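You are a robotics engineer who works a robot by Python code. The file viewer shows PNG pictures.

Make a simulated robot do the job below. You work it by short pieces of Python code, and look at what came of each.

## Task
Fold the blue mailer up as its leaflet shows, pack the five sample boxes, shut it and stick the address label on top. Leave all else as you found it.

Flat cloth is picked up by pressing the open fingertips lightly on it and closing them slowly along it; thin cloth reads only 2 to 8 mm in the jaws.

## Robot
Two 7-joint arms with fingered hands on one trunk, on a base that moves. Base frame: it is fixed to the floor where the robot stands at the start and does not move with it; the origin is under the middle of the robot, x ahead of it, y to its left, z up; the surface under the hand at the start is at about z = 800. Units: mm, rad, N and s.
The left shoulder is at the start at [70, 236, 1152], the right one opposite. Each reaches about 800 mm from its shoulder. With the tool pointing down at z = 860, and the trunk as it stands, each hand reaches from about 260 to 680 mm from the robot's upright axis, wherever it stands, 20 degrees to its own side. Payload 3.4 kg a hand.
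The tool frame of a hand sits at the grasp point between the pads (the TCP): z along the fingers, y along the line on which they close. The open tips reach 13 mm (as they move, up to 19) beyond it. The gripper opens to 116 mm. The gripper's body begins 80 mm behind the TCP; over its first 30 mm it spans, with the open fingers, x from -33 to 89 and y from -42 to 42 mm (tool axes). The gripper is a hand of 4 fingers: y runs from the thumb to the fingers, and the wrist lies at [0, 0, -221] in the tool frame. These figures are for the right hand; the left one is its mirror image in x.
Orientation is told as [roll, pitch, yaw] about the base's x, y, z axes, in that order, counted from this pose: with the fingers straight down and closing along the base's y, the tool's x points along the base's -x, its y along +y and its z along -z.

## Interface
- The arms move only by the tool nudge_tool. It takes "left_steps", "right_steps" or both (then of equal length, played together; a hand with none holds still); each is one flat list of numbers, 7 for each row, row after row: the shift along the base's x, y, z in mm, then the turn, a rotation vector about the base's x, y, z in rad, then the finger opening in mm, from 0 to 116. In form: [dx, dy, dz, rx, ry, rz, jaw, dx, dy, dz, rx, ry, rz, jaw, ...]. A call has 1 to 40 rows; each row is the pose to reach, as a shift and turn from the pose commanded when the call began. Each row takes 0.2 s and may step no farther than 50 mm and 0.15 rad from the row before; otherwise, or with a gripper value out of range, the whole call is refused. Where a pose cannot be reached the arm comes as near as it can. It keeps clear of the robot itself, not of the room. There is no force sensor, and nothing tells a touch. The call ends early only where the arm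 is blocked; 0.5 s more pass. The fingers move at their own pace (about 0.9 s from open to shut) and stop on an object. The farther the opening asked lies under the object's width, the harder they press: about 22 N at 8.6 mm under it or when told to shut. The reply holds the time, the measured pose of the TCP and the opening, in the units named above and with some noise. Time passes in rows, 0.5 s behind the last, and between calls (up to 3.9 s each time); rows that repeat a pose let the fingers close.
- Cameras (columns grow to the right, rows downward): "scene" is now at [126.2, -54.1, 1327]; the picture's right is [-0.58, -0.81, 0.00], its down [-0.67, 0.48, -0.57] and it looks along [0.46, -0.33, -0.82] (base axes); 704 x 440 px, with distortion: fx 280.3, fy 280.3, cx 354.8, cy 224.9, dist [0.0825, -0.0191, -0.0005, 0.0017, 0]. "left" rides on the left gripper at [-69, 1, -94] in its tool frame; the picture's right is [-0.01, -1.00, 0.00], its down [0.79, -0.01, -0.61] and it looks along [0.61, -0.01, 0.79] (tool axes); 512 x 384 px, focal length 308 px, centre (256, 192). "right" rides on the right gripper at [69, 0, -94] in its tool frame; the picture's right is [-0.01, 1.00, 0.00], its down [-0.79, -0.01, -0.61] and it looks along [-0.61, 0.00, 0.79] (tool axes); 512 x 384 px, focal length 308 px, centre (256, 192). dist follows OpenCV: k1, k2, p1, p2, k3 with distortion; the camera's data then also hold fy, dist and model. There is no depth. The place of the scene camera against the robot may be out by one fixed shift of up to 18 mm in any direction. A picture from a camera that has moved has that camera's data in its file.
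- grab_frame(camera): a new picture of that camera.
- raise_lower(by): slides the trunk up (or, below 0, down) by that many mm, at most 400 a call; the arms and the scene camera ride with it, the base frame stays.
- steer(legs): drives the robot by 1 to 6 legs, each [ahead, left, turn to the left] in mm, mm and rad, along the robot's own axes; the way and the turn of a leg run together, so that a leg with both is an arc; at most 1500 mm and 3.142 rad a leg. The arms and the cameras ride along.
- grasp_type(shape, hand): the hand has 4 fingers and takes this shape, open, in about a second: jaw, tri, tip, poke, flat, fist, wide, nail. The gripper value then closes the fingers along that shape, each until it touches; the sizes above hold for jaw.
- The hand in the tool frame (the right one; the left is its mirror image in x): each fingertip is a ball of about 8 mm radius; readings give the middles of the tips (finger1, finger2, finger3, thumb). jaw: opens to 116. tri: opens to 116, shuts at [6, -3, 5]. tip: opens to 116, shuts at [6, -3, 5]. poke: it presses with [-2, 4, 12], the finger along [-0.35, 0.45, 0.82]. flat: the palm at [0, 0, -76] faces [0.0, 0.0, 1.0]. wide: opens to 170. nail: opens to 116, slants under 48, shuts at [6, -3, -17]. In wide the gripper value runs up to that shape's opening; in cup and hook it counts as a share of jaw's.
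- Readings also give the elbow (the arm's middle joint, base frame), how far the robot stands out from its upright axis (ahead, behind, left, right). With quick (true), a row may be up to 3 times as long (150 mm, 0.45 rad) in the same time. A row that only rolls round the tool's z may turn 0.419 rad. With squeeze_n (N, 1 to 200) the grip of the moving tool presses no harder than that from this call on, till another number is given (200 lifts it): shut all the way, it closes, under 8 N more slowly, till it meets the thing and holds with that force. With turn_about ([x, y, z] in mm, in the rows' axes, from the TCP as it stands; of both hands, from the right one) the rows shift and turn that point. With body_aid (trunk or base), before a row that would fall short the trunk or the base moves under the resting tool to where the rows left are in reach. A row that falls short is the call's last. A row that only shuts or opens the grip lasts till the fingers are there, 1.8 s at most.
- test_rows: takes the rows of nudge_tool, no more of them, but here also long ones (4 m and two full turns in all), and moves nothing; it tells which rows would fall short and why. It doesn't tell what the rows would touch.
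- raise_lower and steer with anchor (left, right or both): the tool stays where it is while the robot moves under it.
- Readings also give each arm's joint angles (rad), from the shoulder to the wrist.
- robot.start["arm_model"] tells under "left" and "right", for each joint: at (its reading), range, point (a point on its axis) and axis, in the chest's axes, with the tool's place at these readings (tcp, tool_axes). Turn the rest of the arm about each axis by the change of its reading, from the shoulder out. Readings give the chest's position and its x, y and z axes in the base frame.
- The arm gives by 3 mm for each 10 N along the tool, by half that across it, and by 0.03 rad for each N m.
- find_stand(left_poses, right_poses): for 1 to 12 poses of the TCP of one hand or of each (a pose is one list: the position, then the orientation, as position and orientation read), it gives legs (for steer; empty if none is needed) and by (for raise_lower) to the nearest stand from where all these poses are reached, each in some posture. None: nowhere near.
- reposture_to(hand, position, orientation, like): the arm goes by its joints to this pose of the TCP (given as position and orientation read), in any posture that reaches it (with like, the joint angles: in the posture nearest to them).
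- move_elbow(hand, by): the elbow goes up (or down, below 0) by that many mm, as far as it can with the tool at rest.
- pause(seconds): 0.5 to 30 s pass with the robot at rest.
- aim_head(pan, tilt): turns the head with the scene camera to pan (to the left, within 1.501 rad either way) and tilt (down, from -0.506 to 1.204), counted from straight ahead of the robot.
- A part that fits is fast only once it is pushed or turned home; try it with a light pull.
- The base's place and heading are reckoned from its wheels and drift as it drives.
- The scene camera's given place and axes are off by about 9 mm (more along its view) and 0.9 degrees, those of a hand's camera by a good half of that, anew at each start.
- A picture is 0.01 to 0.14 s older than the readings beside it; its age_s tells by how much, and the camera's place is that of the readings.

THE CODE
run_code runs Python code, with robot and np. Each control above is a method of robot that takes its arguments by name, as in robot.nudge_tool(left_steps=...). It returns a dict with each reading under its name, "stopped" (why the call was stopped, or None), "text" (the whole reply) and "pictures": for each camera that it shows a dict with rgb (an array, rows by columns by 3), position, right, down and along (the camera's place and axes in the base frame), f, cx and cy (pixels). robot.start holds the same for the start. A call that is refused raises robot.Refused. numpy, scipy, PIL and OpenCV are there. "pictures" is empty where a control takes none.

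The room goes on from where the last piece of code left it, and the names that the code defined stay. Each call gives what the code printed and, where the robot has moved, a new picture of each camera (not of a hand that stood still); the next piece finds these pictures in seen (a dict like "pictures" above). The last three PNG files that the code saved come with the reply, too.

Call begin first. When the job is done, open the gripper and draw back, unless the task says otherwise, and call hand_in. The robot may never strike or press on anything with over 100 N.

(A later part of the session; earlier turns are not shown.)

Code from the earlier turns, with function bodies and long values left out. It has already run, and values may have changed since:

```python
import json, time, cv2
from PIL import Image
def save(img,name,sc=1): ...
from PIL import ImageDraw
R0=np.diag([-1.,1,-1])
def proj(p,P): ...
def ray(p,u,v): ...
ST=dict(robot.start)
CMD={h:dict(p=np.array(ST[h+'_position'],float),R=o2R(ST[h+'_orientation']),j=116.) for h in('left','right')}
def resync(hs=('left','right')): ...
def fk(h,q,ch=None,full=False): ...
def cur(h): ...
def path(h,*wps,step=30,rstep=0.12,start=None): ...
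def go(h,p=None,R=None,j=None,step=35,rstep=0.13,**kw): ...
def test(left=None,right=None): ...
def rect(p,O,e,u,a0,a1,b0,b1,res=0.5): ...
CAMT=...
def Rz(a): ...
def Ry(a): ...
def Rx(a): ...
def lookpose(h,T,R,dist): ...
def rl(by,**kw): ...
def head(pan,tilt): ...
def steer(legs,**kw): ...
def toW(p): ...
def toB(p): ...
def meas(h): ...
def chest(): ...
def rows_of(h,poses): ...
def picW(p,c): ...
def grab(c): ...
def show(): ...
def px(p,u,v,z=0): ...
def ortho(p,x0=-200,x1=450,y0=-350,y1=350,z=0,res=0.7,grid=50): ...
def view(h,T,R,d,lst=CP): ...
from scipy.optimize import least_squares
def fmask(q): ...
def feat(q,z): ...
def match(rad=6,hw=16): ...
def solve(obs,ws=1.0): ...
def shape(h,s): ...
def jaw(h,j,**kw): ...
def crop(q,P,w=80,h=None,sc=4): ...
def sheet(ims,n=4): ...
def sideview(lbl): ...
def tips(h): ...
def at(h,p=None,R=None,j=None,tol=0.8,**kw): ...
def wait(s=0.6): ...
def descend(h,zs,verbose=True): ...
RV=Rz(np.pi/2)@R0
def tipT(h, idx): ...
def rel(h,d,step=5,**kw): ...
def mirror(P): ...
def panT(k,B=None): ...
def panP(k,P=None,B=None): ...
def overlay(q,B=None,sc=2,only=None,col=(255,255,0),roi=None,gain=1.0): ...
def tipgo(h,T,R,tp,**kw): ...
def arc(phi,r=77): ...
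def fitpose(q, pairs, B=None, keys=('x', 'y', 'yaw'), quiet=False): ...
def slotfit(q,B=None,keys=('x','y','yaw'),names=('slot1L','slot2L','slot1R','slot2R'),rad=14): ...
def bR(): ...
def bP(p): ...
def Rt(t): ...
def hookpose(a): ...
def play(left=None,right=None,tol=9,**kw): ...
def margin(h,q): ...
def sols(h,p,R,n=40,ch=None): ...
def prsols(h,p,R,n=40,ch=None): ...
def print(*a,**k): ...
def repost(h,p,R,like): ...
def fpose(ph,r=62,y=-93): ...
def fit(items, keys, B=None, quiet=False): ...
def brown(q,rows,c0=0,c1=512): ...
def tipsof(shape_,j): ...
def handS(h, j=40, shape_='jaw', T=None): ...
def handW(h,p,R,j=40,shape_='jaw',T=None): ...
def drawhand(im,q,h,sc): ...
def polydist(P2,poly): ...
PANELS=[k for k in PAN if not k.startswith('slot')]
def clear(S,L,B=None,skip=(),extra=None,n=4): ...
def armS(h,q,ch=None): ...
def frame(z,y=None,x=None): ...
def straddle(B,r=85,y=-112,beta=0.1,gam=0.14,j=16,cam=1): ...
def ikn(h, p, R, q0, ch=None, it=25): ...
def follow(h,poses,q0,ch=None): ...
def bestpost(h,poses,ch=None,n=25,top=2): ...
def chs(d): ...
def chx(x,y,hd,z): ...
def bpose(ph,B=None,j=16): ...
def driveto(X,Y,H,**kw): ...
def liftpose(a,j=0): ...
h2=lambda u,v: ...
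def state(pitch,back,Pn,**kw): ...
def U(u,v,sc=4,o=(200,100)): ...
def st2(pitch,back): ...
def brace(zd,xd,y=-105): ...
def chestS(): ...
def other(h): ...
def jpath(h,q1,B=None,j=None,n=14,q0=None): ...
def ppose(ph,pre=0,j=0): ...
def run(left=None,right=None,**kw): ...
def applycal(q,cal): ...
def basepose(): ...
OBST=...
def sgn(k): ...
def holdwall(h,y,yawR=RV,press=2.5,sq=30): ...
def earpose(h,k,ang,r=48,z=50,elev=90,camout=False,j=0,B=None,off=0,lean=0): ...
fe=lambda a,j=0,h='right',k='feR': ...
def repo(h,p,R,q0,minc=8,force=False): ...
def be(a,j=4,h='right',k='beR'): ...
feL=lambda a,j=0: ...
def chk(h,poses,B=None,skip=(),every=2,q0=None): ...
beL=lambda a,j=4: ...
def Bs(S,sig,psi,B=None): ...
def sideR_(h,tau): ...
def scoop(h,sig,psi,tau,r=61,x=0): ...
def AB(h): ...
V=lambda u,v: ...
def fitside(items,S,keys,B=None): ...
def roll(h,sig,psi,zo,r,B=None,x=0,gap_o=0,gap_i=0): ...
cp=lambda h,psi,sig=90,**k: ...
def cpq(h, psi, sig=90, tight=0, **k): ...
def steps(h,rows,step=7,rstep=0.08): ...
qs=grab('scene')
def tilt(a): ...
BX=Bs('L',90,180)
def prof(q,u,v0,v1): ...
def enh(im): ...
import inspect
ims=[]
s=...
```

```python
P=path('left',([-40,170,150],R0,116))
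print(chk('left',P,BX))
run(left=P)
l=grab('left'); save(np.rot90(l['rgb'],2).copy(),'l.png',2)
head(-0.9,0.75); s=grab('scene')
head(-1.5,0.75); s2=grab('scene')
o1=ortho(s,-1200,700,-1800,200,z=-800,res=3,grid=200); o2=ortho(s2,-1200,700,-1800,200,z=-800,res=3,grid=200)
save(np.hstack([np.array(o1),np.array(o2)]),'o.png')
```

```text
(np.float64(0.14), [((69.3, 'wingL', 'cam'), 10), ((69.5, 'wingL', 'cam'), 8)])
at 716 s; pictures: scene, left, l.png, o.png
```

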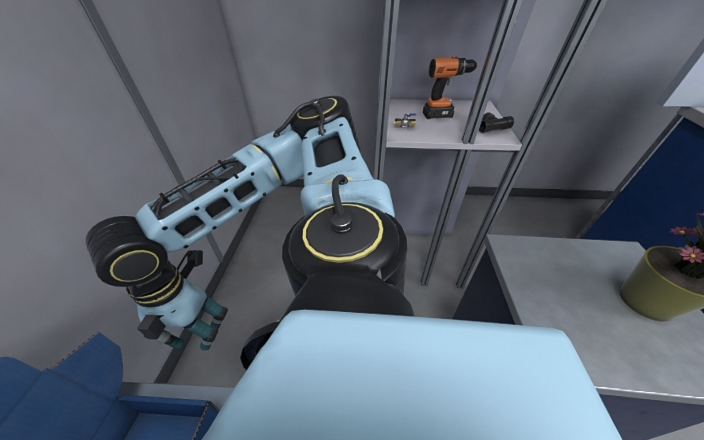

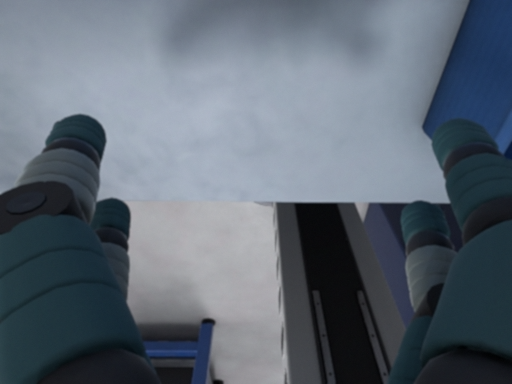

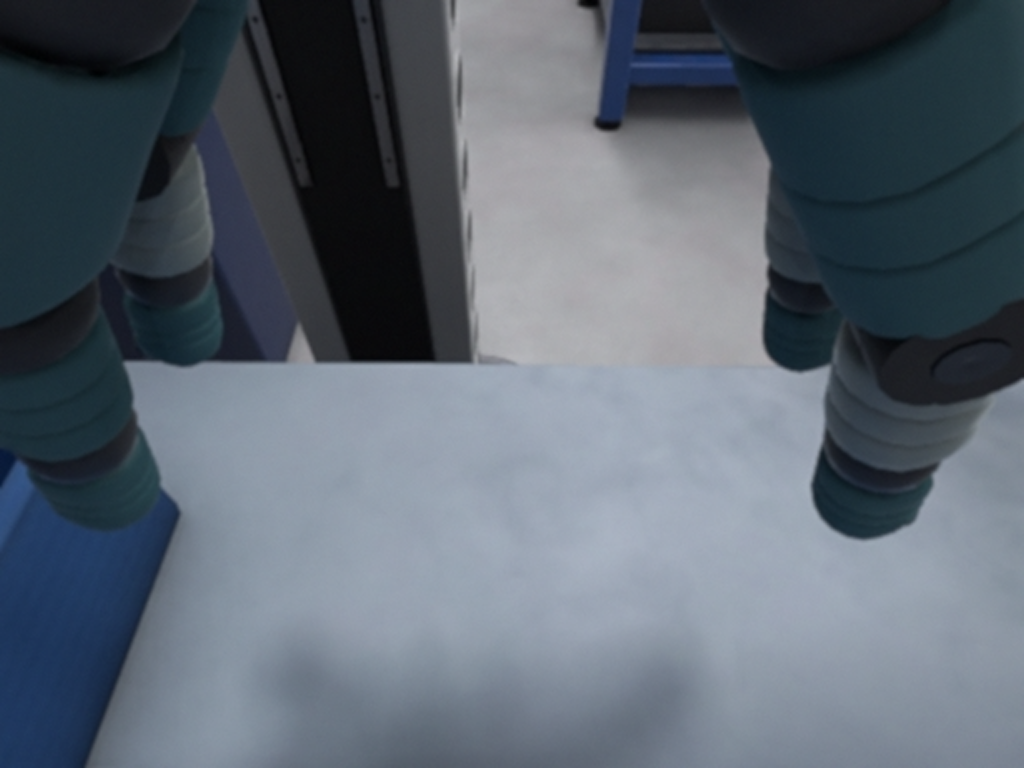

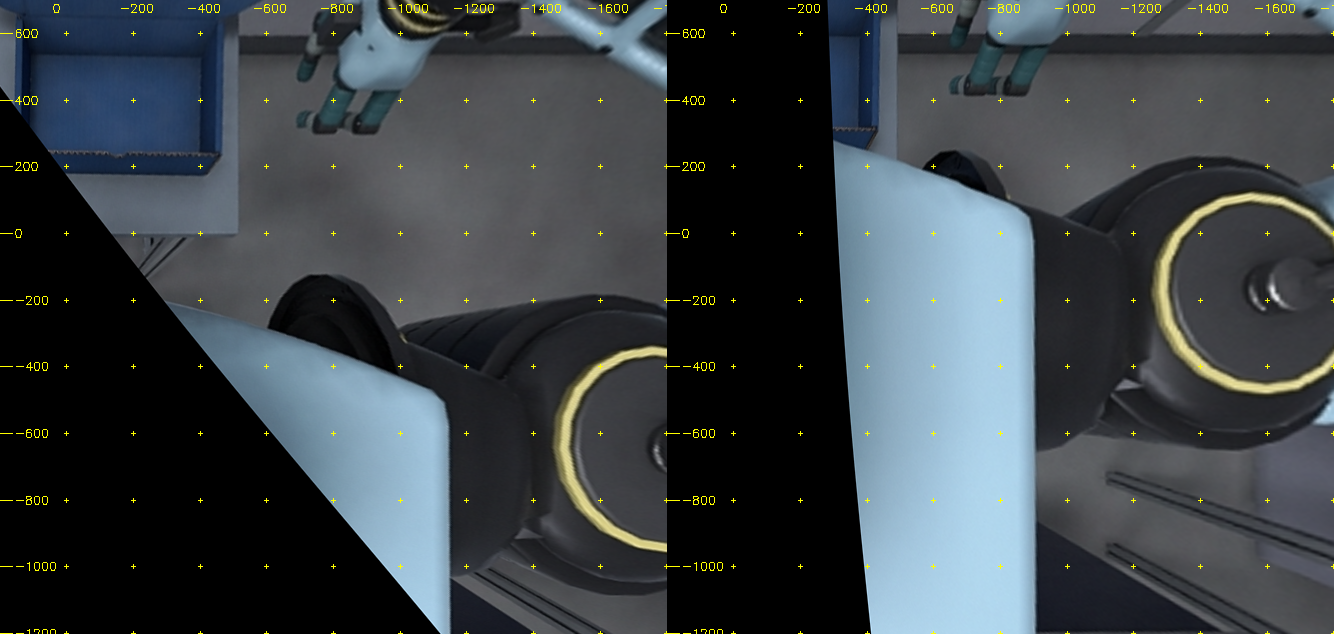

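```python
bp=basepose(); print(np.round(bp,3))
def rayline(q,u,v):
    d=ray(q,u,v); return q['position'],d
print(l.keys())
for nm,(u,v) in dict(rail1=(512-305/2,384-185/2),rail2=(512-393/2,384-185/2),e1=(512-435/2,384-355/2),e2=(512-350/2,384-355/2),e3=(512-470/2,384-355/2),e4=(512-315/2,384-355/2)).items():
    a=px(l,u,v,0); b=px(l,u,v,-300); print(nm,a.round(),b.round())
s=grab('scene')
head(0,1.0); s=grab('scene'); save(s['rgb'],'s.png',2)
for z in(-800,-600,-500): print(z,[px(s,u,v,z).round() for u,v in[(355,376),(302,395),(410,395)]])
print('leg',px(s,405,362,-800).round())
```

```text
[-423.857   17.514    0.007]
dict_keys(['position', 'right', 'down', 'along', 'f', 'cx', 'cy', 'age_s', 'rgb', 'cam', 'p0', 'M0', 'st'])
rail1 [-320.   36.   -0.] [-749. -134. -300.]
rail2 [-320.   94.    0.] [-750.   -5. -300.]
e1 [-175.  134.    0.] [-426.   83. -300.]
e2 [-175.   90.    0.] [-425.  -15. -300.]
e3 [-175.  152.    0.] [-426.  123. -300.]
e4 [-175.   72.    0.] [-425.  -55. -300.]
-800 [array([-195.,   16., -800.]), array([-264.,  249., -800.]), array([-266., -224., -800.])]
-600 [array([-209.,   17., -600.]), array([-269.,  218., -600.]), array([-270., -190., -600.])]
-500 [array([-216.,   18., -500.]), array([-271.,  203., -500.]), array([-272., -173., -500.])]
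leg [-139. -217. -800.]
at 718 s; pictures: scene, s.png
```

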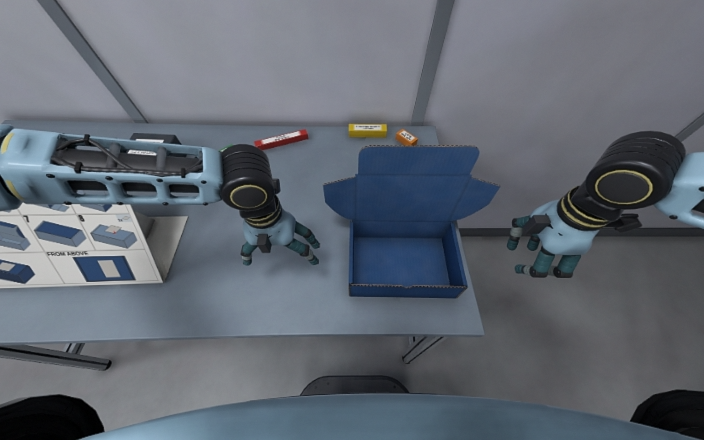

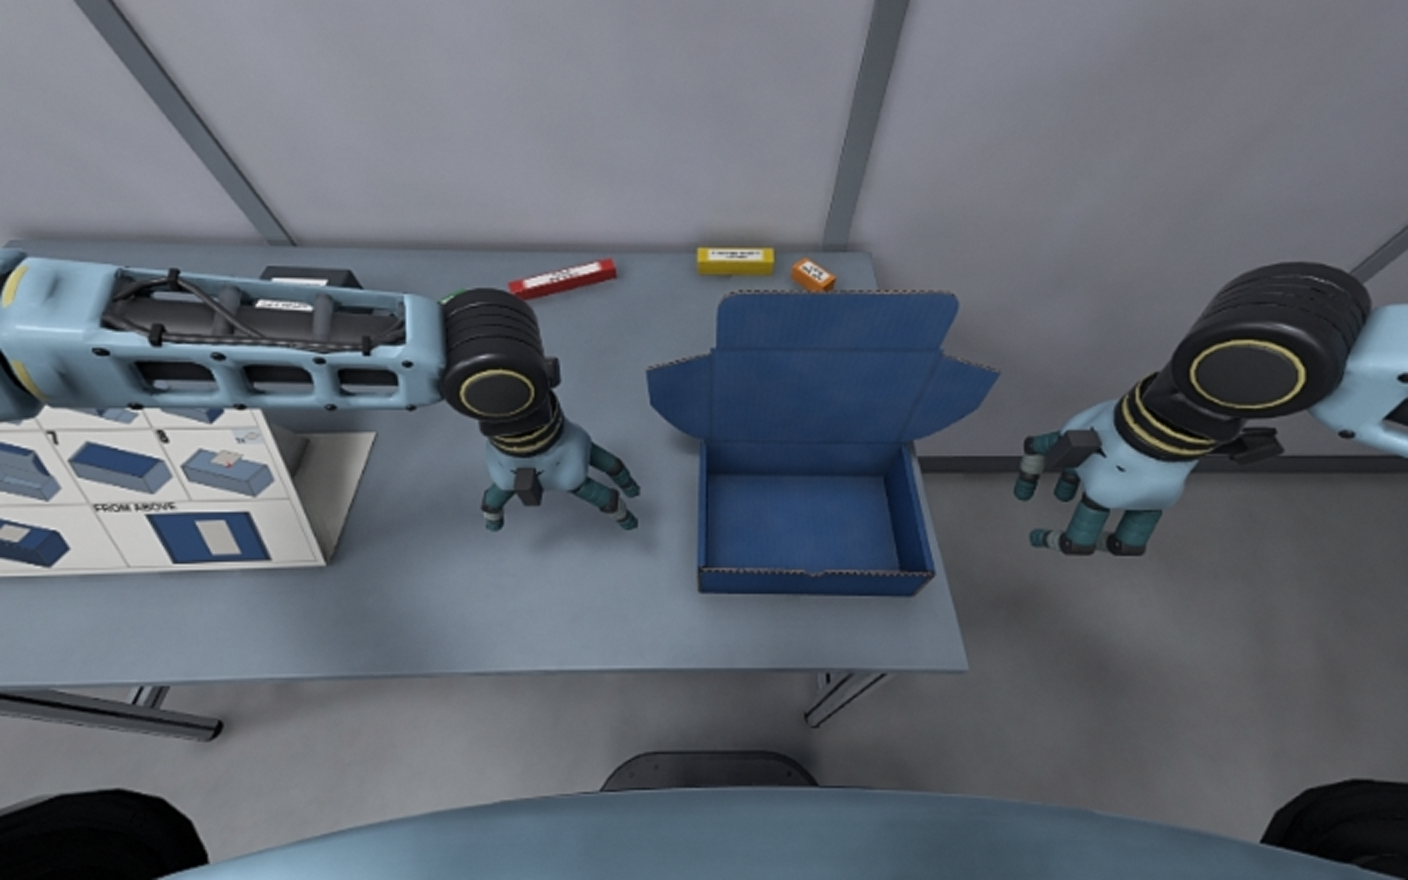

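```python
def lookR(h,az,down):
    # tool orientation so that the hand camera looks along azimuth az, 'down' rad under the horizontal
    base=Rz(np.pi)@R0 if h=='left' else R0
    a=base@CAMT[h]['a']; d0=np.arctan2(-a[2],a[0])
    return Rz(az)@Ry(down-d0)@base
Rl=lookR('left',0.0,0.75); print((Rl@CAMT['left']['a']).round(2))
p=lookpose('left',[420,290,0],Rl,450); print(p.round())
P=path('left',([0,200,230],Rz(-np.pi/2)@R0,116),(p,Rl,116))
print(chk('left',P,BX)); print(test(left=P[1::2]))
```

```text
[ 0.73  0.01 -0.68]
[175. 287. 225.]
(np.float64(0.26), [((76.5, 'wingL', 'cam'), 2), ((79.0, 'wingL', 'cam'), 0)])
every row is in reach
left fingertips at the last pose, as now bent (base frame): [[482.0, -349.0, 1016.0], [518.0, -359.0, 1022.0], [553.0, -231.0, 1022.0], [517.0, -222.0, 1017.0]]
at 718 s; pictures: scene
```

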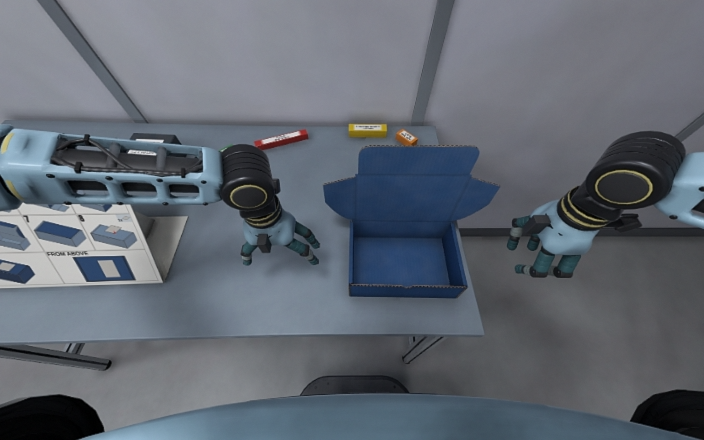

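```python
run(left=P)
V={}
def snap(h,k):
    wait(0.5); V[k]=grab(h); return np.rot90(V[k]['rgb'],2).copy()
a=snap('left','rg')
Rl=lookR('left',-0.6,0.62); p=lookpose('left',[470,-60,0],Rl,440); print(p.round())
P=path('left',(p,Rl,116)); c=chk('left',P,BX); print(c)
if c[1][0][0][0]>15: run(left=P)
b=snap('left','yo')
save(a,'a.png',2); save(b,'b.png',2)
```

```text
[250.  86. 185.]
(np.float64(0.4), [((84.2, 'wingL', 'dist0'), 4), ((88.8, 'wingL', 'prox0'), 6)])
at 729 s; pictures: scene, left, a.png, b.png
```

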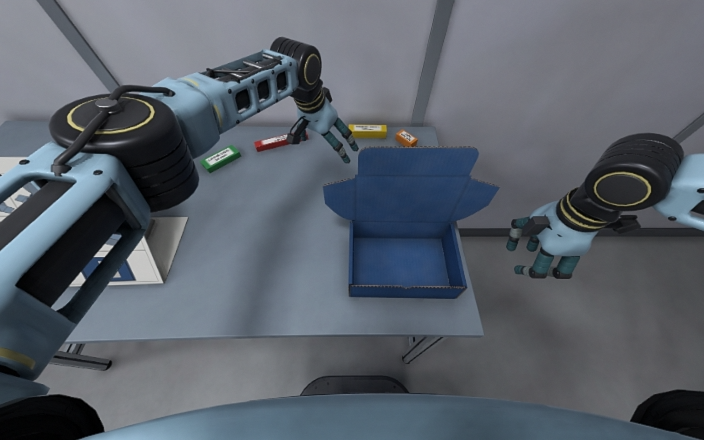

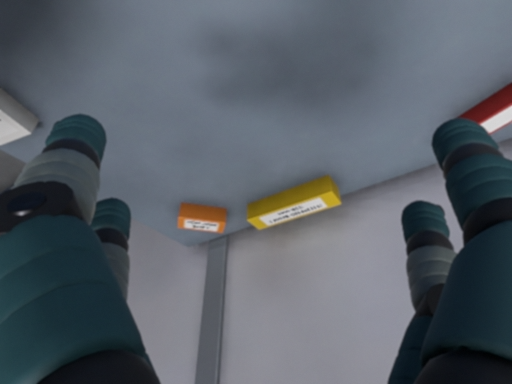

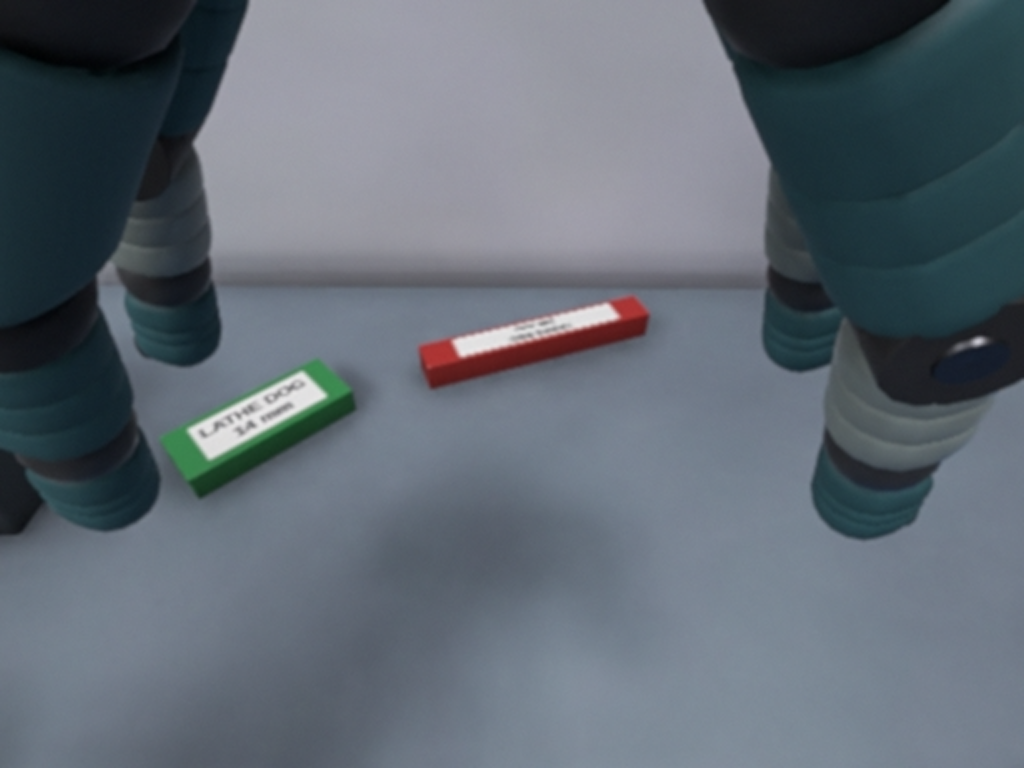

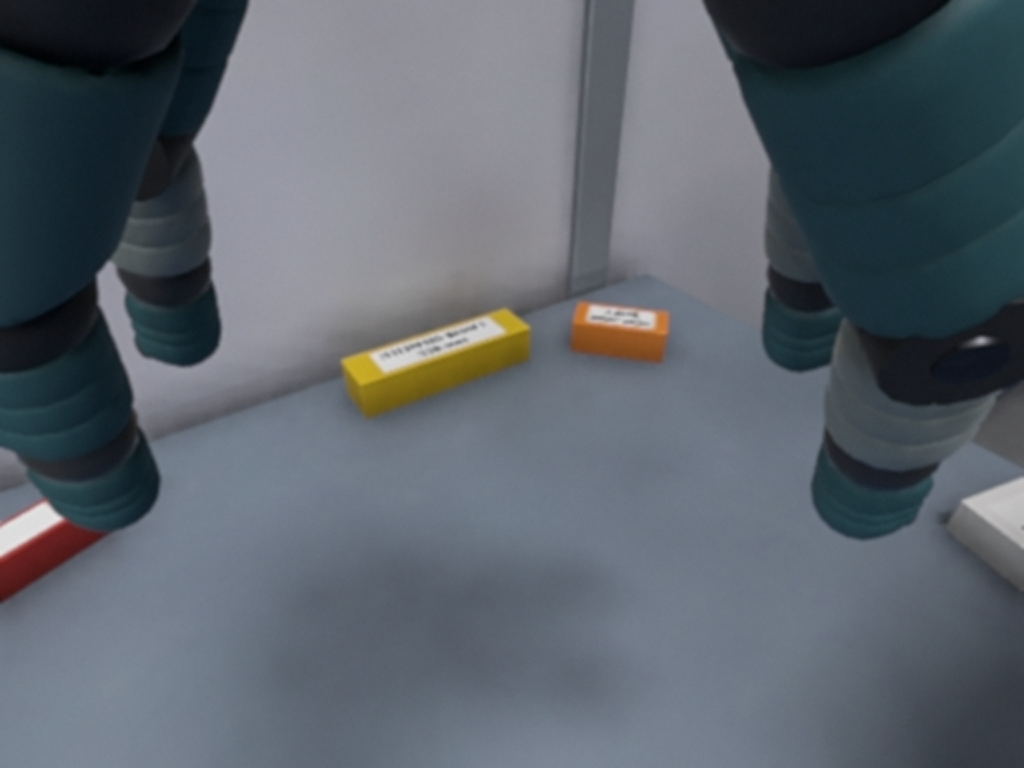

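```python
def Ur(u,v,sc=2): return np.array([511.5-(u+0.5)/sc+0.0, 383.5-(v+0.5)/sc+0.0])
def cub(c,sx,sy,t):
    x,y,yaw,L,W,H=c[:6]; z0=c[6] if len(c)>6 else 0
    return np.array([x,y,z0])+Rz(yaw)@np.array([sx*L/2,sy*W/2,t*H])
def cubfit(obs,c0,fix=()):
    c0=np.array(c0,float); fr=[i for i in range(6) if i not in fix]
    def f(v):
        c=c0.copy(); c[fr]=v
        return np.concatenate([np.ravel(proj(q,cub(c,*k)[None]))-uv for q,k,uv in obs])
    r=least_squares(f,c0[fr]); c=c0.copy(); c[fr]=r.x; return c,np.abs(r.fun).max()
def six(q,pts):  # left-back, right-back, right-front, left-front (top); left-front, right-front (bottom). local x = to the left, local y = toward the viewer
    K=[(1,-1,1),(-1,-1,1),(-1,1,1),(1,1,1),(1,1,0),(-1,1,0)]
    return [(q,k,Ur(*p)) for k,p in zip(K,pts) if p is not None]
SB={}
for nm,k,pts,c0 in [('green','rg',[(161,439),(319,360),(351,390),(189,479),(199,497),(355,408)],[365,435,2.3,105,50,20]),
 ('red','rg',[(419,346),(635,295),(649,313),(427,369),(432,388),(646,333)],[445,255,1.9,170,28,25]),
 ('yellow','yo',[(341,360),(507,309),(530,327),(360,386),(366,417),(528,359)],[485,-30,1.57,128,35,45]),
 ('orange','yo',[(578,301),(669,311),(668,334),(573,323),(571,349),(661,362)],[450,-160,0.6,65,35,35])]:
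    c,e=cubfit(six(V[k],pts),c0); SB[nm]=c; print(nm,c.round(2),round(e,2))
Rl=lookR('left',-1.25,0.72); p=lookpose('left',[200,-200,0],Rl,380); print(p.round())
P=path('left',(p+[10,0,0],Rl,116)); c=chk('left',P,BX); print(c)
```

```text
green [361.55 444.2    2.32 109.31  41.69  17.3 ] 0.25
red [446.49 263.12   1.94 174.72  24.58  19.43] 0.66
yellow [489.17 -22.83   1.54 127.51  31.86  26.36] 0.6
orange [ 450.12 -153.96    0.74   67.73   33.4    23.59] 0.67
[134. -12. 171.]
(np.float64(0.44), [((-10.1, 'lid', 'prox0'), 5), ((-0.0, 'lid', 'prox0'), 4)])
at 729 s; pictures: none, as the robot has not moved
```

```python
for j in (25,33,42,50,65,75):
    S,L=handS('left',j,'jaw',None); o=[]
    for z0 in range(5,-130,-15):
        d=np.abs(S[:,2]-z0); k=(d<S[:,3])&(L!='cam')
        o.append(int((np.abs(S[k,1])+np.sqrt(S[k,3]**2-d[k]**2)).max()) if k.any() else 0)
    print(j,o)
```

```text
25 [30, 40, 48, 57, 50, 44, 41, 42, 42]
33 [34, 43, 51, 59, 52, 45, 41, 42, 42]
42 [38, 46, 53, 61, 55, 46, 41, 42, 42]
50 [41, 48, 55, 63, 57, 47, 41, 42, 42]
65 [48, 53, 59, 65, 60, 49, 41, 42, 42]
75 [53, 57, 61, 66, 62, 50, 41, 42, 42]
at 729 s; pictures: none, as the robot has not moved
```

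```python
SB['white']=np.array([190,-207,0,65,65,25.])
Rv=lambda yaw: Rz(yaw)@R0
st=(-240,100,-1.0)
def best(h,p,R,ch,q0):
    q,e=ikn(h,np.array(p,float),R,q0,ch); 
    S,L=handW(h,np.array(p,float),R,60); A,LA=armS(h,q,ch)
    return round(e,4),round(margin(h,q).min(),2),q.round(2),clear(np.r_[S,A],np.r_[L,LA],BX,n=1,skip=('table','white','floor','bottom'))[0],fk(h,q,ch,True)[2][3].round()
print(PANELS)
q0=ST['left_joint angles']; print(q0, CMD['left'])
for nm,cz in(('red',380),('green',380),('yellow',340),('orange',340),('white',500)):
    c=SB[nm]
    for yaw in(c[2],c[2]-np.pi):
        ch=chx(*st,cz); R=Rv(yaw); p=np.r_[c[:2],16]
        ss=[q for q in sols('left',p,R,12,ch) if q[5]<0]
        ss.sort(key=lambda q:-margin('left',q).min())
        print(nm,round(yaw,2),best('left',p,R,ch,ss[0]) if ss else None)
```

```text
['base', 'front', 'back', 'lid', 'tuck', 'wingL', 'feL', 'beL', 'sideL', 'stripL', 'innerL', 'wingR', 'feR', 'beR', 'sideR', 'stripR', 'innerR']
[1.433, 0.072, -1.689, 0.588, 1.625, -1.091, -1.663] {'p': array([250.028,  86.371, 185.129]), 'R': array([[ 0.79 , -0.565,  0.239],
       [-0.541, -0.825, -0.163],
       [ 0.289, -0.   , -0.957]]), 'j': 116.0}
red 1.94 (np.float64(0.0), np.float64(0.67), array([ 0.84,  1.83, -1.56,  1.39,  1.93, -0.94, -2.33]), (152.2, 'leaflet', 'elbow'), array([208., 345., 408.]))
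red -1.2 (np.float64(0.0), np.float64(0.64), array([ 1.4 ,  0.46,  1.93,  1.39, -1.47, -1.27, -0.51]), (63.9, 'tuck', 'upper'), array([242.,  58., 330.]))
green 2.32 (np.float64(0.0), np.float64(0.42), array([ 1.12,  0.81,  2.02,  1.41, -1.28, -1.41,  2.58]), (105.5, 'wingL', 'upper'), array([257., 163., 294.]))
green -0.82 (np.float64(0.0), np.float64(0.54), array([ 1.57,  0.95,  2.03,  1.41, -1.65, -1.12, -0.59]), (128.3, 'tuck', 'upper'), array([271., 184., 367.]))
yellow 1.54 (np.float64(0.0006), np.float64(0.34), array([ 1.7 ,  1.05, -2.23,  0.95,  1.96, -1.18, -2.37]), (103.3, 'wingL', 'upper'), array([271., 162., 343.]))
yellow -1.6 (np.float64(0.0), np.float64(0.6), array([ 1.17,  1.1 , -1.29,  0.95,  1.47, -1.41,  0.81]), (88.9, 'wingL', 'upper'), array([267., 179., 289.]))
orange 0.74 (np.float64(0.0001), np.float64(0.32), array([ 1.55,  0.11,  2.13,  0.6 , -2.04, -1.25,  2.68]), (0.3, 'tuck', 'upper'), array([186., -26., 321.]))
orange -2.4 (np.float64(0.0), np.float64(0.53), array([ 1.24,  0.67, -1.16,  0.6 ,  1.26, -1.47,  0.07]), (54.2, 'tuck', 'upper'), array([241.,  65., 276.]))
white 0.0 (np.float64(0.0001), np.float64(0.04), array([ 0.99,  0.58, -1.53,  1.26,  1.17, -1.17, -2.96]), (51.0, 'lid', 'wrist'), array([214.,  68., 367.]))
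white -3.14 (np.float64(0.0), np.float64(0.66), array([ 0.72,  0.52, -1.09,  1.26,  0.89, -1.35,  0.07]), (13.2, 'lid', 'cam'), array([188.,  86., 322.]))
at 729 s; pictures: none, as the robot has not moved
```

```python
Rr=lookR('right',0.75,0.85)
P=path('right',([-200,-400,170],None,116),([-290,-400,20],Rr,116)); print(chk('right',P,BX))
Pl=path('left',([230,220,250],None,None),([20,260,300],Rv(np.pi),None)); print(chk('left',Pl,BX))
run(right=P,left=Pl)
a=snap('right','under'); save(enh(a) if True else a,'a.png',2)
save(ortho(V['under'],-400,700,-500,900,z=-800,res=2,grid=100),'o.png')
```

```text
(np.float64(0.09), [((113.8, 'wingR', 'prox2'), 0), ((135.2, 'sideR', 'tip2'), 2)])
(np.float64(0.46), [((92.9, 'wingL', 'prox0'), 0), ((96.1, 'wingL', 'tip0'), 2)])
at 733 s; pictures: scene, right, left, a.png, o.png
```

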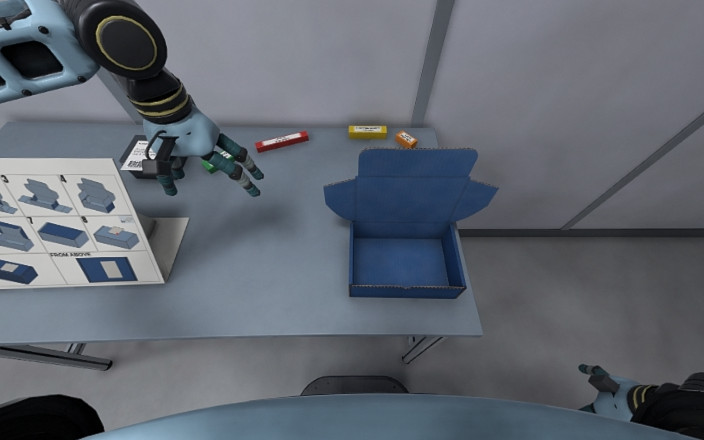

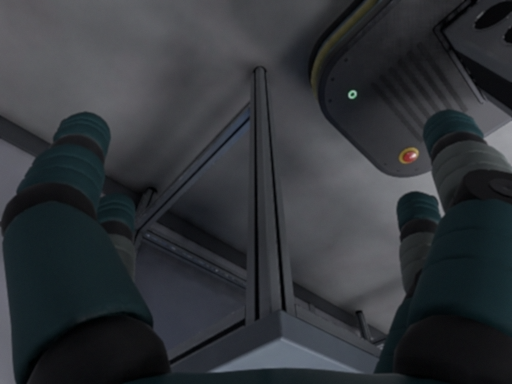

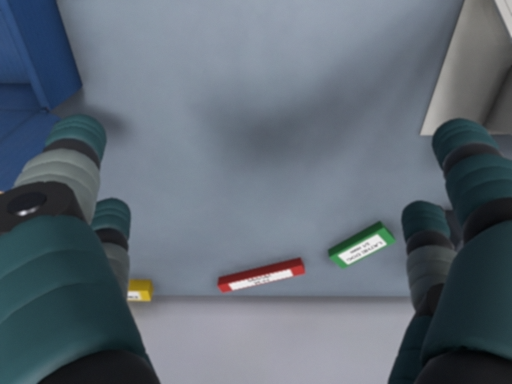

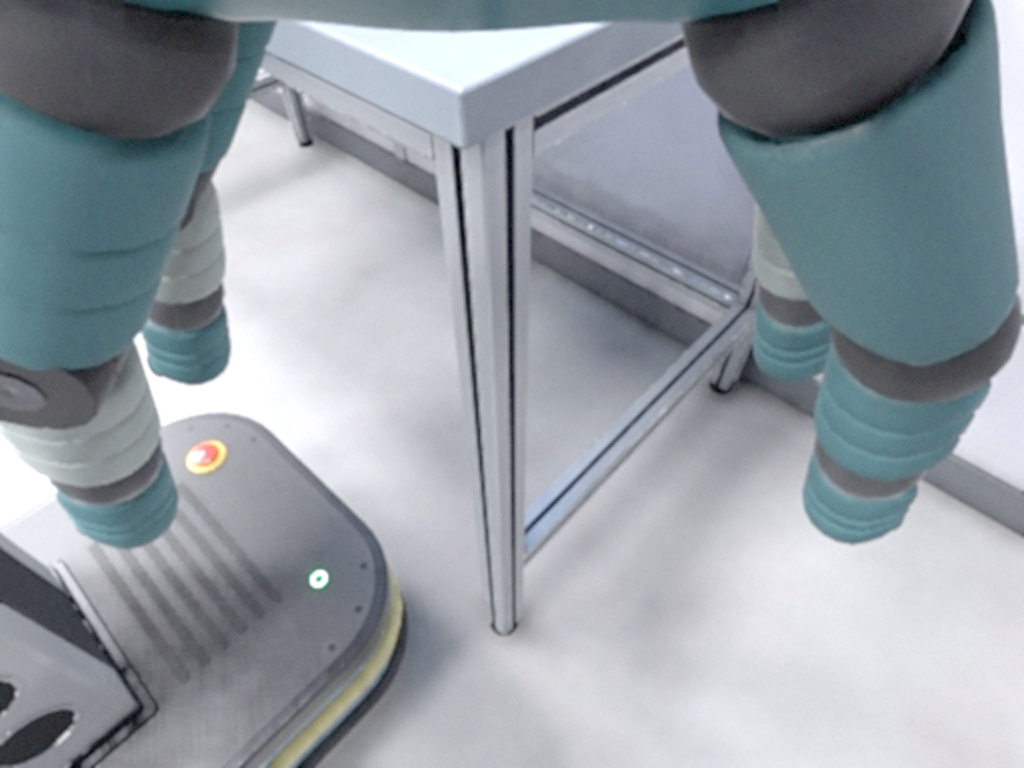

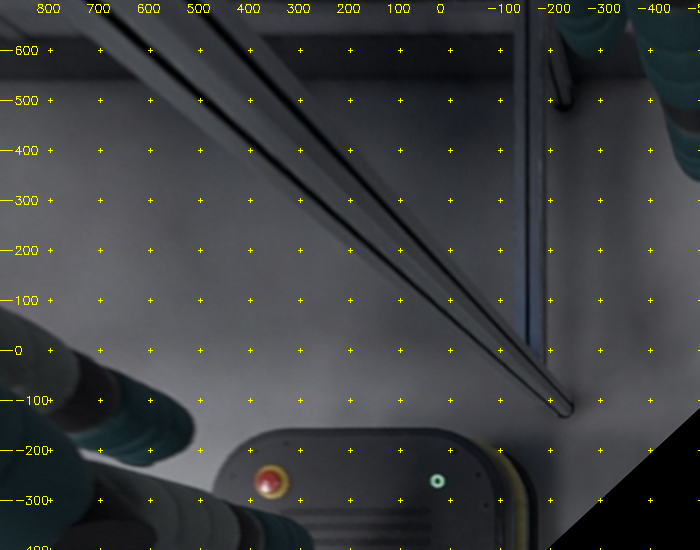

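```python
for z in(-100,0,100,200): print(z,px(s2,487,236,z).round(),px(s2,521,322,z).round())
print('floor',px(s2,425,285,-800).round(),px(s2,460,288,-800).round(), px(l,512-610/2,384-125/2,-800).round())
P=path('right',([-230,-400,150],Rv(0.8),60),([-130,-330,220],Rv(0.8),60)); print(chk('right',P,BX)); run(right=P)
rl(80); show(); print(ST['stands out'])
```

```text
-100 [-824. -873. -100.] [-825. -524. -100.]
0 [-766. -772.    0.] [-767. -468.    0.]
100 [-708. -671.  100.] [-709. -411.  100.]
200 [-650. -570.  200.] [-651. -354.  200.]
floor [ -740. -1118.  -800.] [ -950. -1114.  -800.] [-1785.   468.  -800.]
(np.float64(0.04), [((154.0, 'sideR', 'tip1'), 9), ((154.7, 'table', 'tip1'), 0)])
left p [ 19.7 259.  379.7] o [0.002 0.002 3.138] w 115.4 jaw err [0. 0. 0.] [0. 0. 0.] q [1.855, 1.038, -1.801, 1.95, 1.709, -1.531, -0.688] elb [-193.  481.  611.]
right p [-127.6 -331.2  298.6] o [0.004 0.005 0.803] w 59.2 jaw err [0. 0. 0.] [0. 0. 0.] q [1.234, 1.792, -1.468, 2.44, 1.445, -1.374, -1.705] elb [-380. -490.  582.]
t 737.3 base [-131.1, -394.3, -0.256] chest [-420.   17.  571.]
[493.0, 263.0, 526.0, 575.0]
at 737 s; pictures: scene, right, left
```

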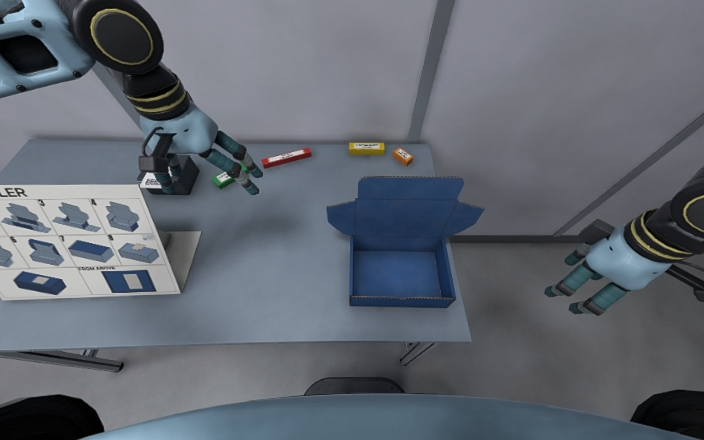

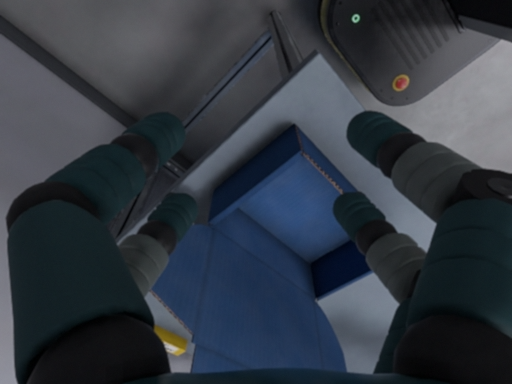

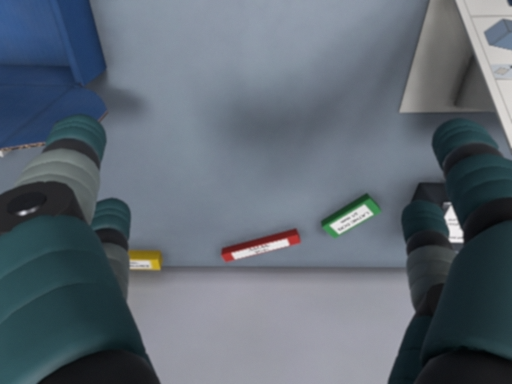

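```python
driveto(-400,110,-1.0)
head(0.7,1.0)
s=grab('scene'); save(s['rgb'],'s.png',2); show()
```

```text
base [-401.935  108.026   -1.038]
left p [  33.3 -150.1  380.8] o [0.002 0.001 2.095] w 115.4 jaw err [ 2.2  0.5 -0.6] [-0.001  0.002 -0.   ] q [1.855, 1.038, -1.799, 1.951, 1.71, -1.531, -0.688] elb [110. 145. 611.]
right p [-549.  -319.8  299.3] o [ 0.005  0.005 -0.238] w 59.2 jaw err [1.7 0.7 0.7] [0.    0.002 0.   ] q [1.234, 1.794, -1.468, 2.44, 1.447, -1.374, -1.705] elb [-814. -184.  588.]
t 742.4 base [-86.4, -312.6, -1.301] chest [-397.  107.  571.]
at 742 s; pictures: scene, right, left, s.png
```

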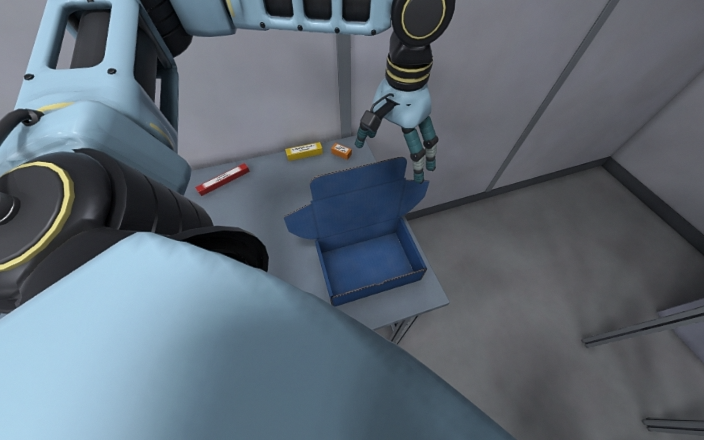

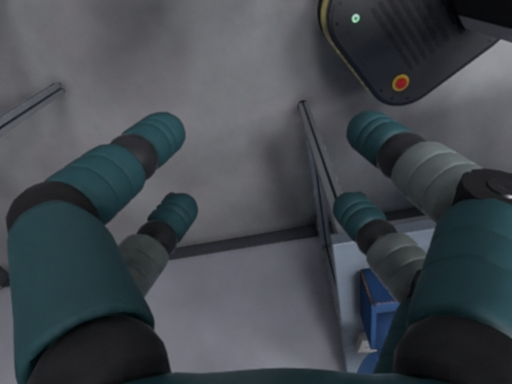

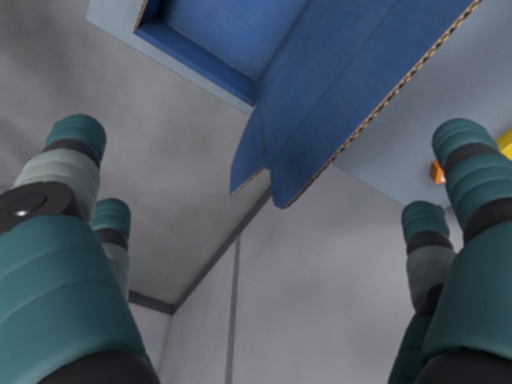

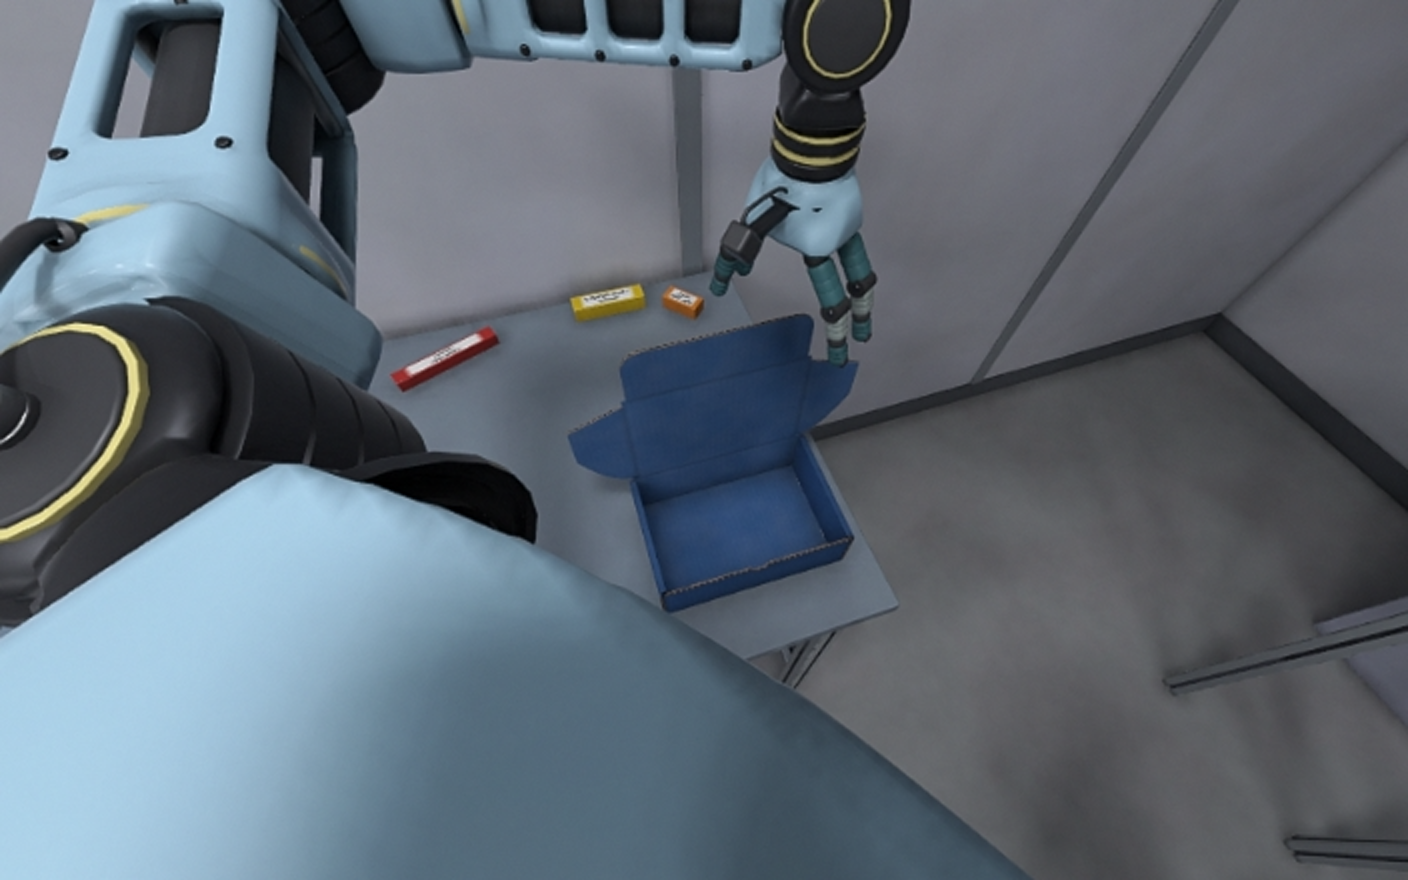

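```python
print('table corner',px(s,897/2,605/2,0).round(1),'box FL bottom',px(s,667/2,610/2,0).round(1),'FR',px(s,841/2,558/2,0).round(1))
print('model',bP([[-82,127,0],[-82,-127,0]]) if True else '')
driveto(-245,100,-1.038)
head(0.45,1.1); s=grab('scene'); save(overlay(s,BX,2),'s.png'); show()
```

```text
table corner [-171.3 -262.2    0. ] box FL bottom [-76.6  26.8   0. ] FR [ -89. -223.    0.]
Traceback (most recent call last):
  File "code112", line 2, in <module>
    print('model',bP([[-82,127,0],[-82,-127,0]]) if True else '')
                  ~~^^^^^^^^^^^^^^^^^^^^^^^^^^^^
  File "code27", line 5, in bP
    def bP(p): return bR()@np.array(p,float)+[BX['x'],BX['y'],0]
                      ~~~~^~~~~~~~~~~~~~~~~~
ValueError: matmul: Input operand 1 has a mismatch in its core dimension 0, with gufunc signature (n?,k),(k,m?)->(n?,m?) (size 2 is different from 3)
at 742 s; pictures: none, as the robot has not moved
```

```python
driveto(-245,100,-1.038)
head(0.45,1.1); s=grab('scene'); save(overlay(s,BX,2),'s.png'); show()
```

```text
base [-246.099  105.037   -1.034]
left p [ 188.9 -157.1  380.9] o [0.002 0.001 2.097] w 115.4 jaw err [ 0.3  0.3 -0.1] [0. 0. 0.] q [1.855, 1.038, -1.799, 1.951, 1.71, -1.531, -0.686] elb [267. 140. 608.]
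right p [-394.2 -326.7  299.2] o [ 0.004  0.004 -0.237] w 59.2 jaw err [0.4 0.2 0.1] [0.    0.002 0.   ] q [1.234, 1.794, -1.468, 2.44, 1.447, -1.374, -1.705] elb [-661. -191.  585.]
t 745.9 base [63.3, -356.0, -1.297] chest [-243.  101.  573.]
at 746 s; pictures: scene, right, left, s.png
```

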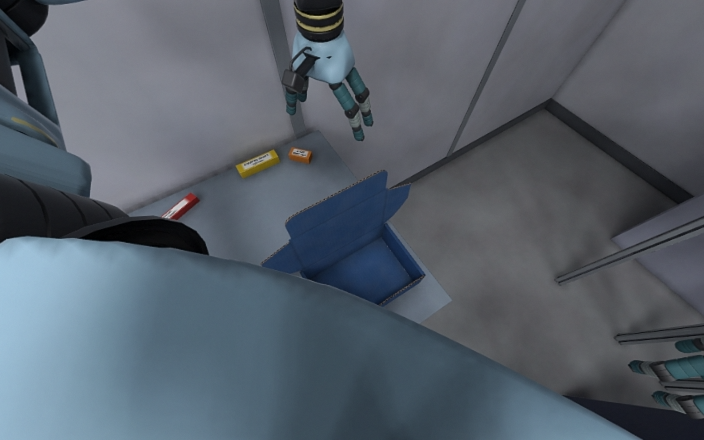

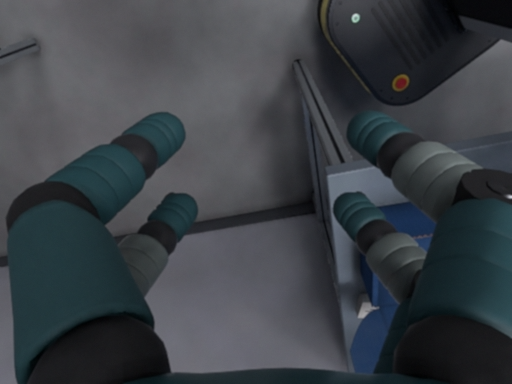

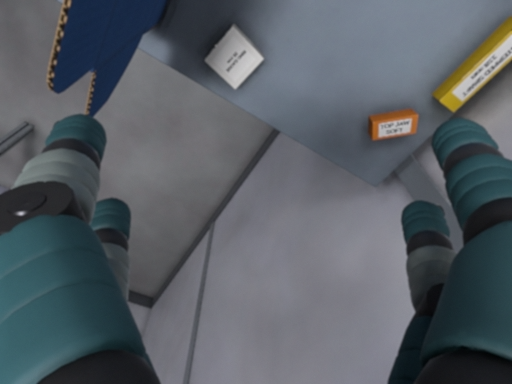

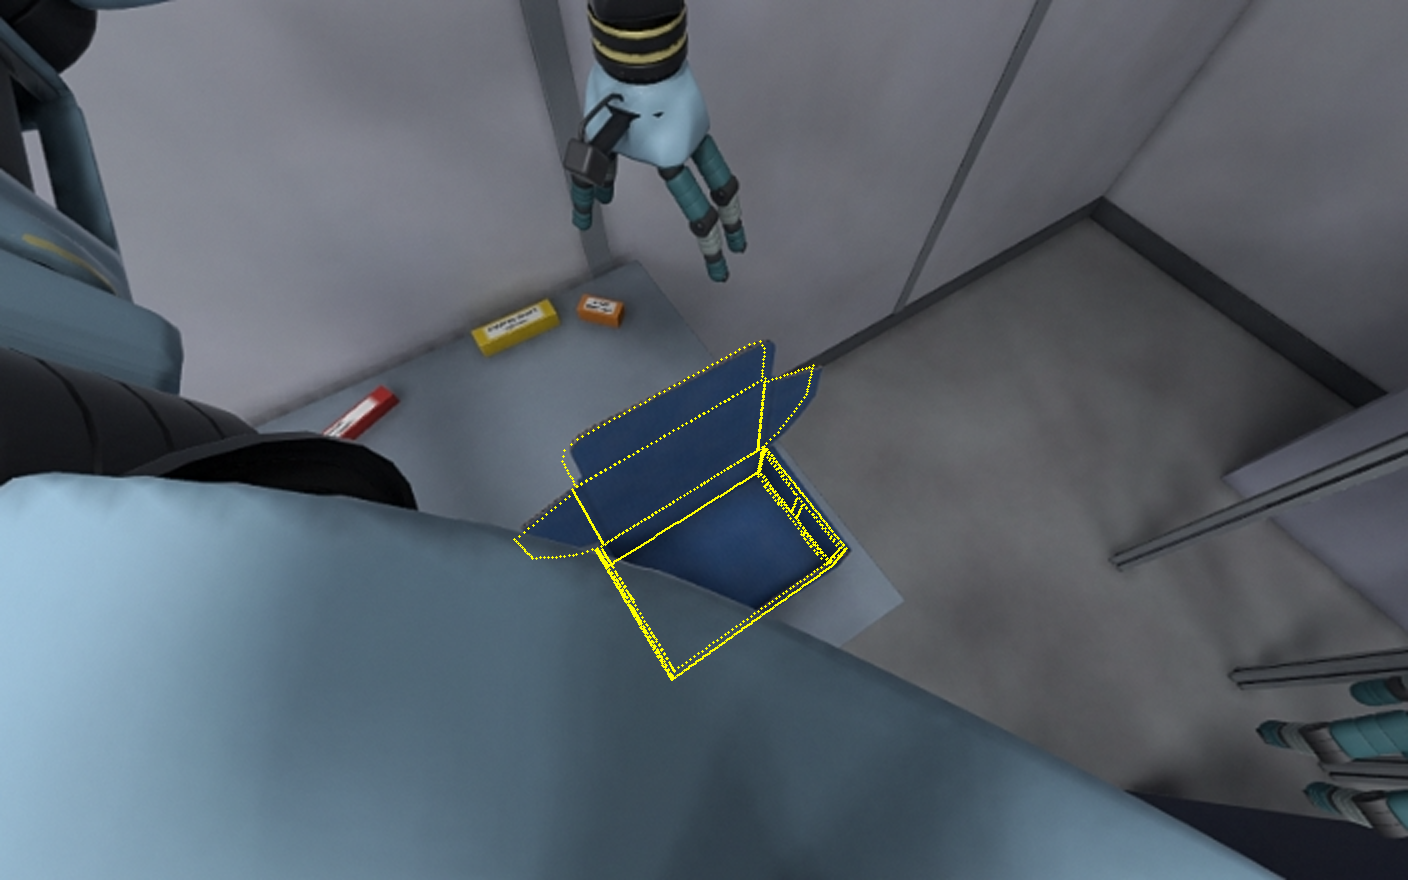

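```python
from scipy.ndimage import map_coordinates, gaussian_filter
from scipy.optimize import minimize
OBST['wall']=(np.array([[0,0,1.],[1,0,0],[0,1,0]]),np.array([545.,0,0]),[(-1500,-800),(1500,-800),(1500,1200),(-1500,1200)])
def cubedges(q,c):
    E=[]; Rc=Rz(c[2]); cam=q['position']
    faces={'t':(cub(c,0,0,1),np.array([0,0,1.])),'+x':(cub(c,1,0,.5),Rc[:,0]),'-x':(cub(c,-1,0,.5),-Rc[:,0]),'+y':(cub(c,0,1,.5),Rc[:,1]),'-y':(cub(c,0,-1,.5),-Rc[:,1])}
    vis={k:(cam-p)@n>0 for k,(p,n) in faces.items()}
    for s in(1,-1):
        fx='+x' if s>0 else '-x'; fy='+y' if s>0 else '-y'
        E.append(((s,-1,1),(s,1,1),not vis[fx])); E.append(((-1,s,1),(1,s,1),not vis[fy]))
        if vis[fx]: E.append(((s,-1,0),(s,1,0),True))
        if vis[fy]: E.append(((-1,s,0),(1,s,0),True))
        for t in(1,-1):
            f2='+y' if t>0 else '-y'
            if vis[fx] or vis[f2]: E.append(((s,t,0),(s,t,1),vis[fx]!=vis[f2]))
    return E
def cubscore(q,c,lab,E,d):
    sc=0
    for a,b,sil in E:
        A,B_=cub(c,*a),cub(c,*b); n=max(3,int(np.linalg.norm(A-B_)/5)); uv=proj(q,A+(B_-A)*np.linspace(.1,.9,n)[:,None])
        t=uv[-1]-uv[0]; ln=np.linalg.norm(t)+1e-9; nn=np.array([-t[1],t[0]])/ln
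        f=lambda w: np.stack([map_coordinates(lab[...,i],[w[:,1],w[:,0]],order=1,mode='nearest') for i in range(3)],-1)
        sc+=np.linalg.norm((f(uv+d*nn)-f(uv-d*nn)).mean(0))*ln*(1 if sil else 0.3)
    return sc
def cubref(qs,c,free=(0,1,2),rng_=14):
    c=np.array(c,float); qs=qs if isinstance(qs,list) else [qs]; scl=np.array([1,1,0.02,1,1,1.,1])[:len(c)]
    for sg,d in((3,3),(0.8,1.0)):
        labs=[gaussian_filter(cv2.cvtColor(q['rgb'],cv2.COLOR_RGB2LAB).astype(float)*[0.6,1,1],(sg,sg,0)) for q in qs]
        Es=[cubedges(q,c) for q in qs]; F=lambda cc: -sum(cubscore(q,cc,lb,E,d) for q,lb,E in zip(qs,labs,Es))
        if sg==3 and rng_:
            c=min([c+np.r_[dx,dy,np.zeros(len(c)-2)] for dx in np.arange(-rng_,rng_+1,3.5) for dy in np.arange(-rng_,rng_+1,3.5)],key=F)
        fr=[i for i in free if sg<3 or i<3]
        def g(v):
            cc=c.copy(); cc[fr]+=v*scl[fr]; return cc
        r=minimize(lambda v:F(g(v)),np.zeros(len(fr)),method='Nelder-Mead',options=dict(initial_simplex=np.r_[np.zeros((1,len(fr))),np.eye(len(fr))*1.5],xatol=0.05,fatol=0.5,maxfev=400)); c=g(r.x)
    return c
def cubdraw(q,cs,sc=3,pad=30,full=False):
    im=Image.fromarray(q['rgb']).resize((q['rgb'].shape[1]*sc,q['rgb'].shape[0]*sc),Image.BICUBIC); dr=ImageDraw.Draw(im); al=[]
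    for c in cs:
        for a,b,_ in cubedges(q,c):
            uv=proj(q,cub(c,*a)+(cub(c,*b)-cub(c,*a))*np.linspace(0,1,12)[:,None]); al.append(uv)
            for u,v in (uv+0.5)*sc-0.5: dr.ellipse([u-1,v-1,u+1,v+1],fill=(255,0,255))
    im=np.array(im)
    if not full:
        al=np.concatenate(al); lo=np.maximum(al.min(0)-pad,0).astype(int)*sc; hi=(al.max(0)+pad).astype(int)*sc; im=im[lo[1]:hi[1],lo[0]:hi[0]]
    return np.rot90(im,2).copy() if q['cam']!='scene' else im
OBST.pop('white',None)
P=path('left',([230,-140,340],None,None),([230,-130,200],Rv(1.9),116)); print(chk('left',P,BX)); run(left=P)
a=snap('left','w1'); save(a,'a.png',2); show()
```

```text
(np.float64(0.5), [((59.6, 'tuck', 'tip0'), 0), ((64.6, 'tuck', 'tip0'), 4)])
left p [ 228.9 -128.7  199.9] o [ 0.002 -0.001  1.901] w 115.4 jaw err [-1.1  1.3 -0.1] [0.    0.002 0.001] q [1.489, 1.066, -1.95, 1.808, 1.415, -1.141, -0.993] elb [266. 150. 551.]
right p [-394.7 -327.3  299. ] o [ 0.004  0.004 -0.237] w 59.2 jaw err [-0.1 -0.3 -0.1] [0.    0.002 0.   ] q [1.227, 1.789, -1.475, 2.436, 1.435, -1.363, -1.703] elb [-656. -192.  589.]
t 749.3 base [63.3, -356.0, -1.297] chest [-241.  100.  575.]
at 749 s; pictures: scene, left, a.png
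```

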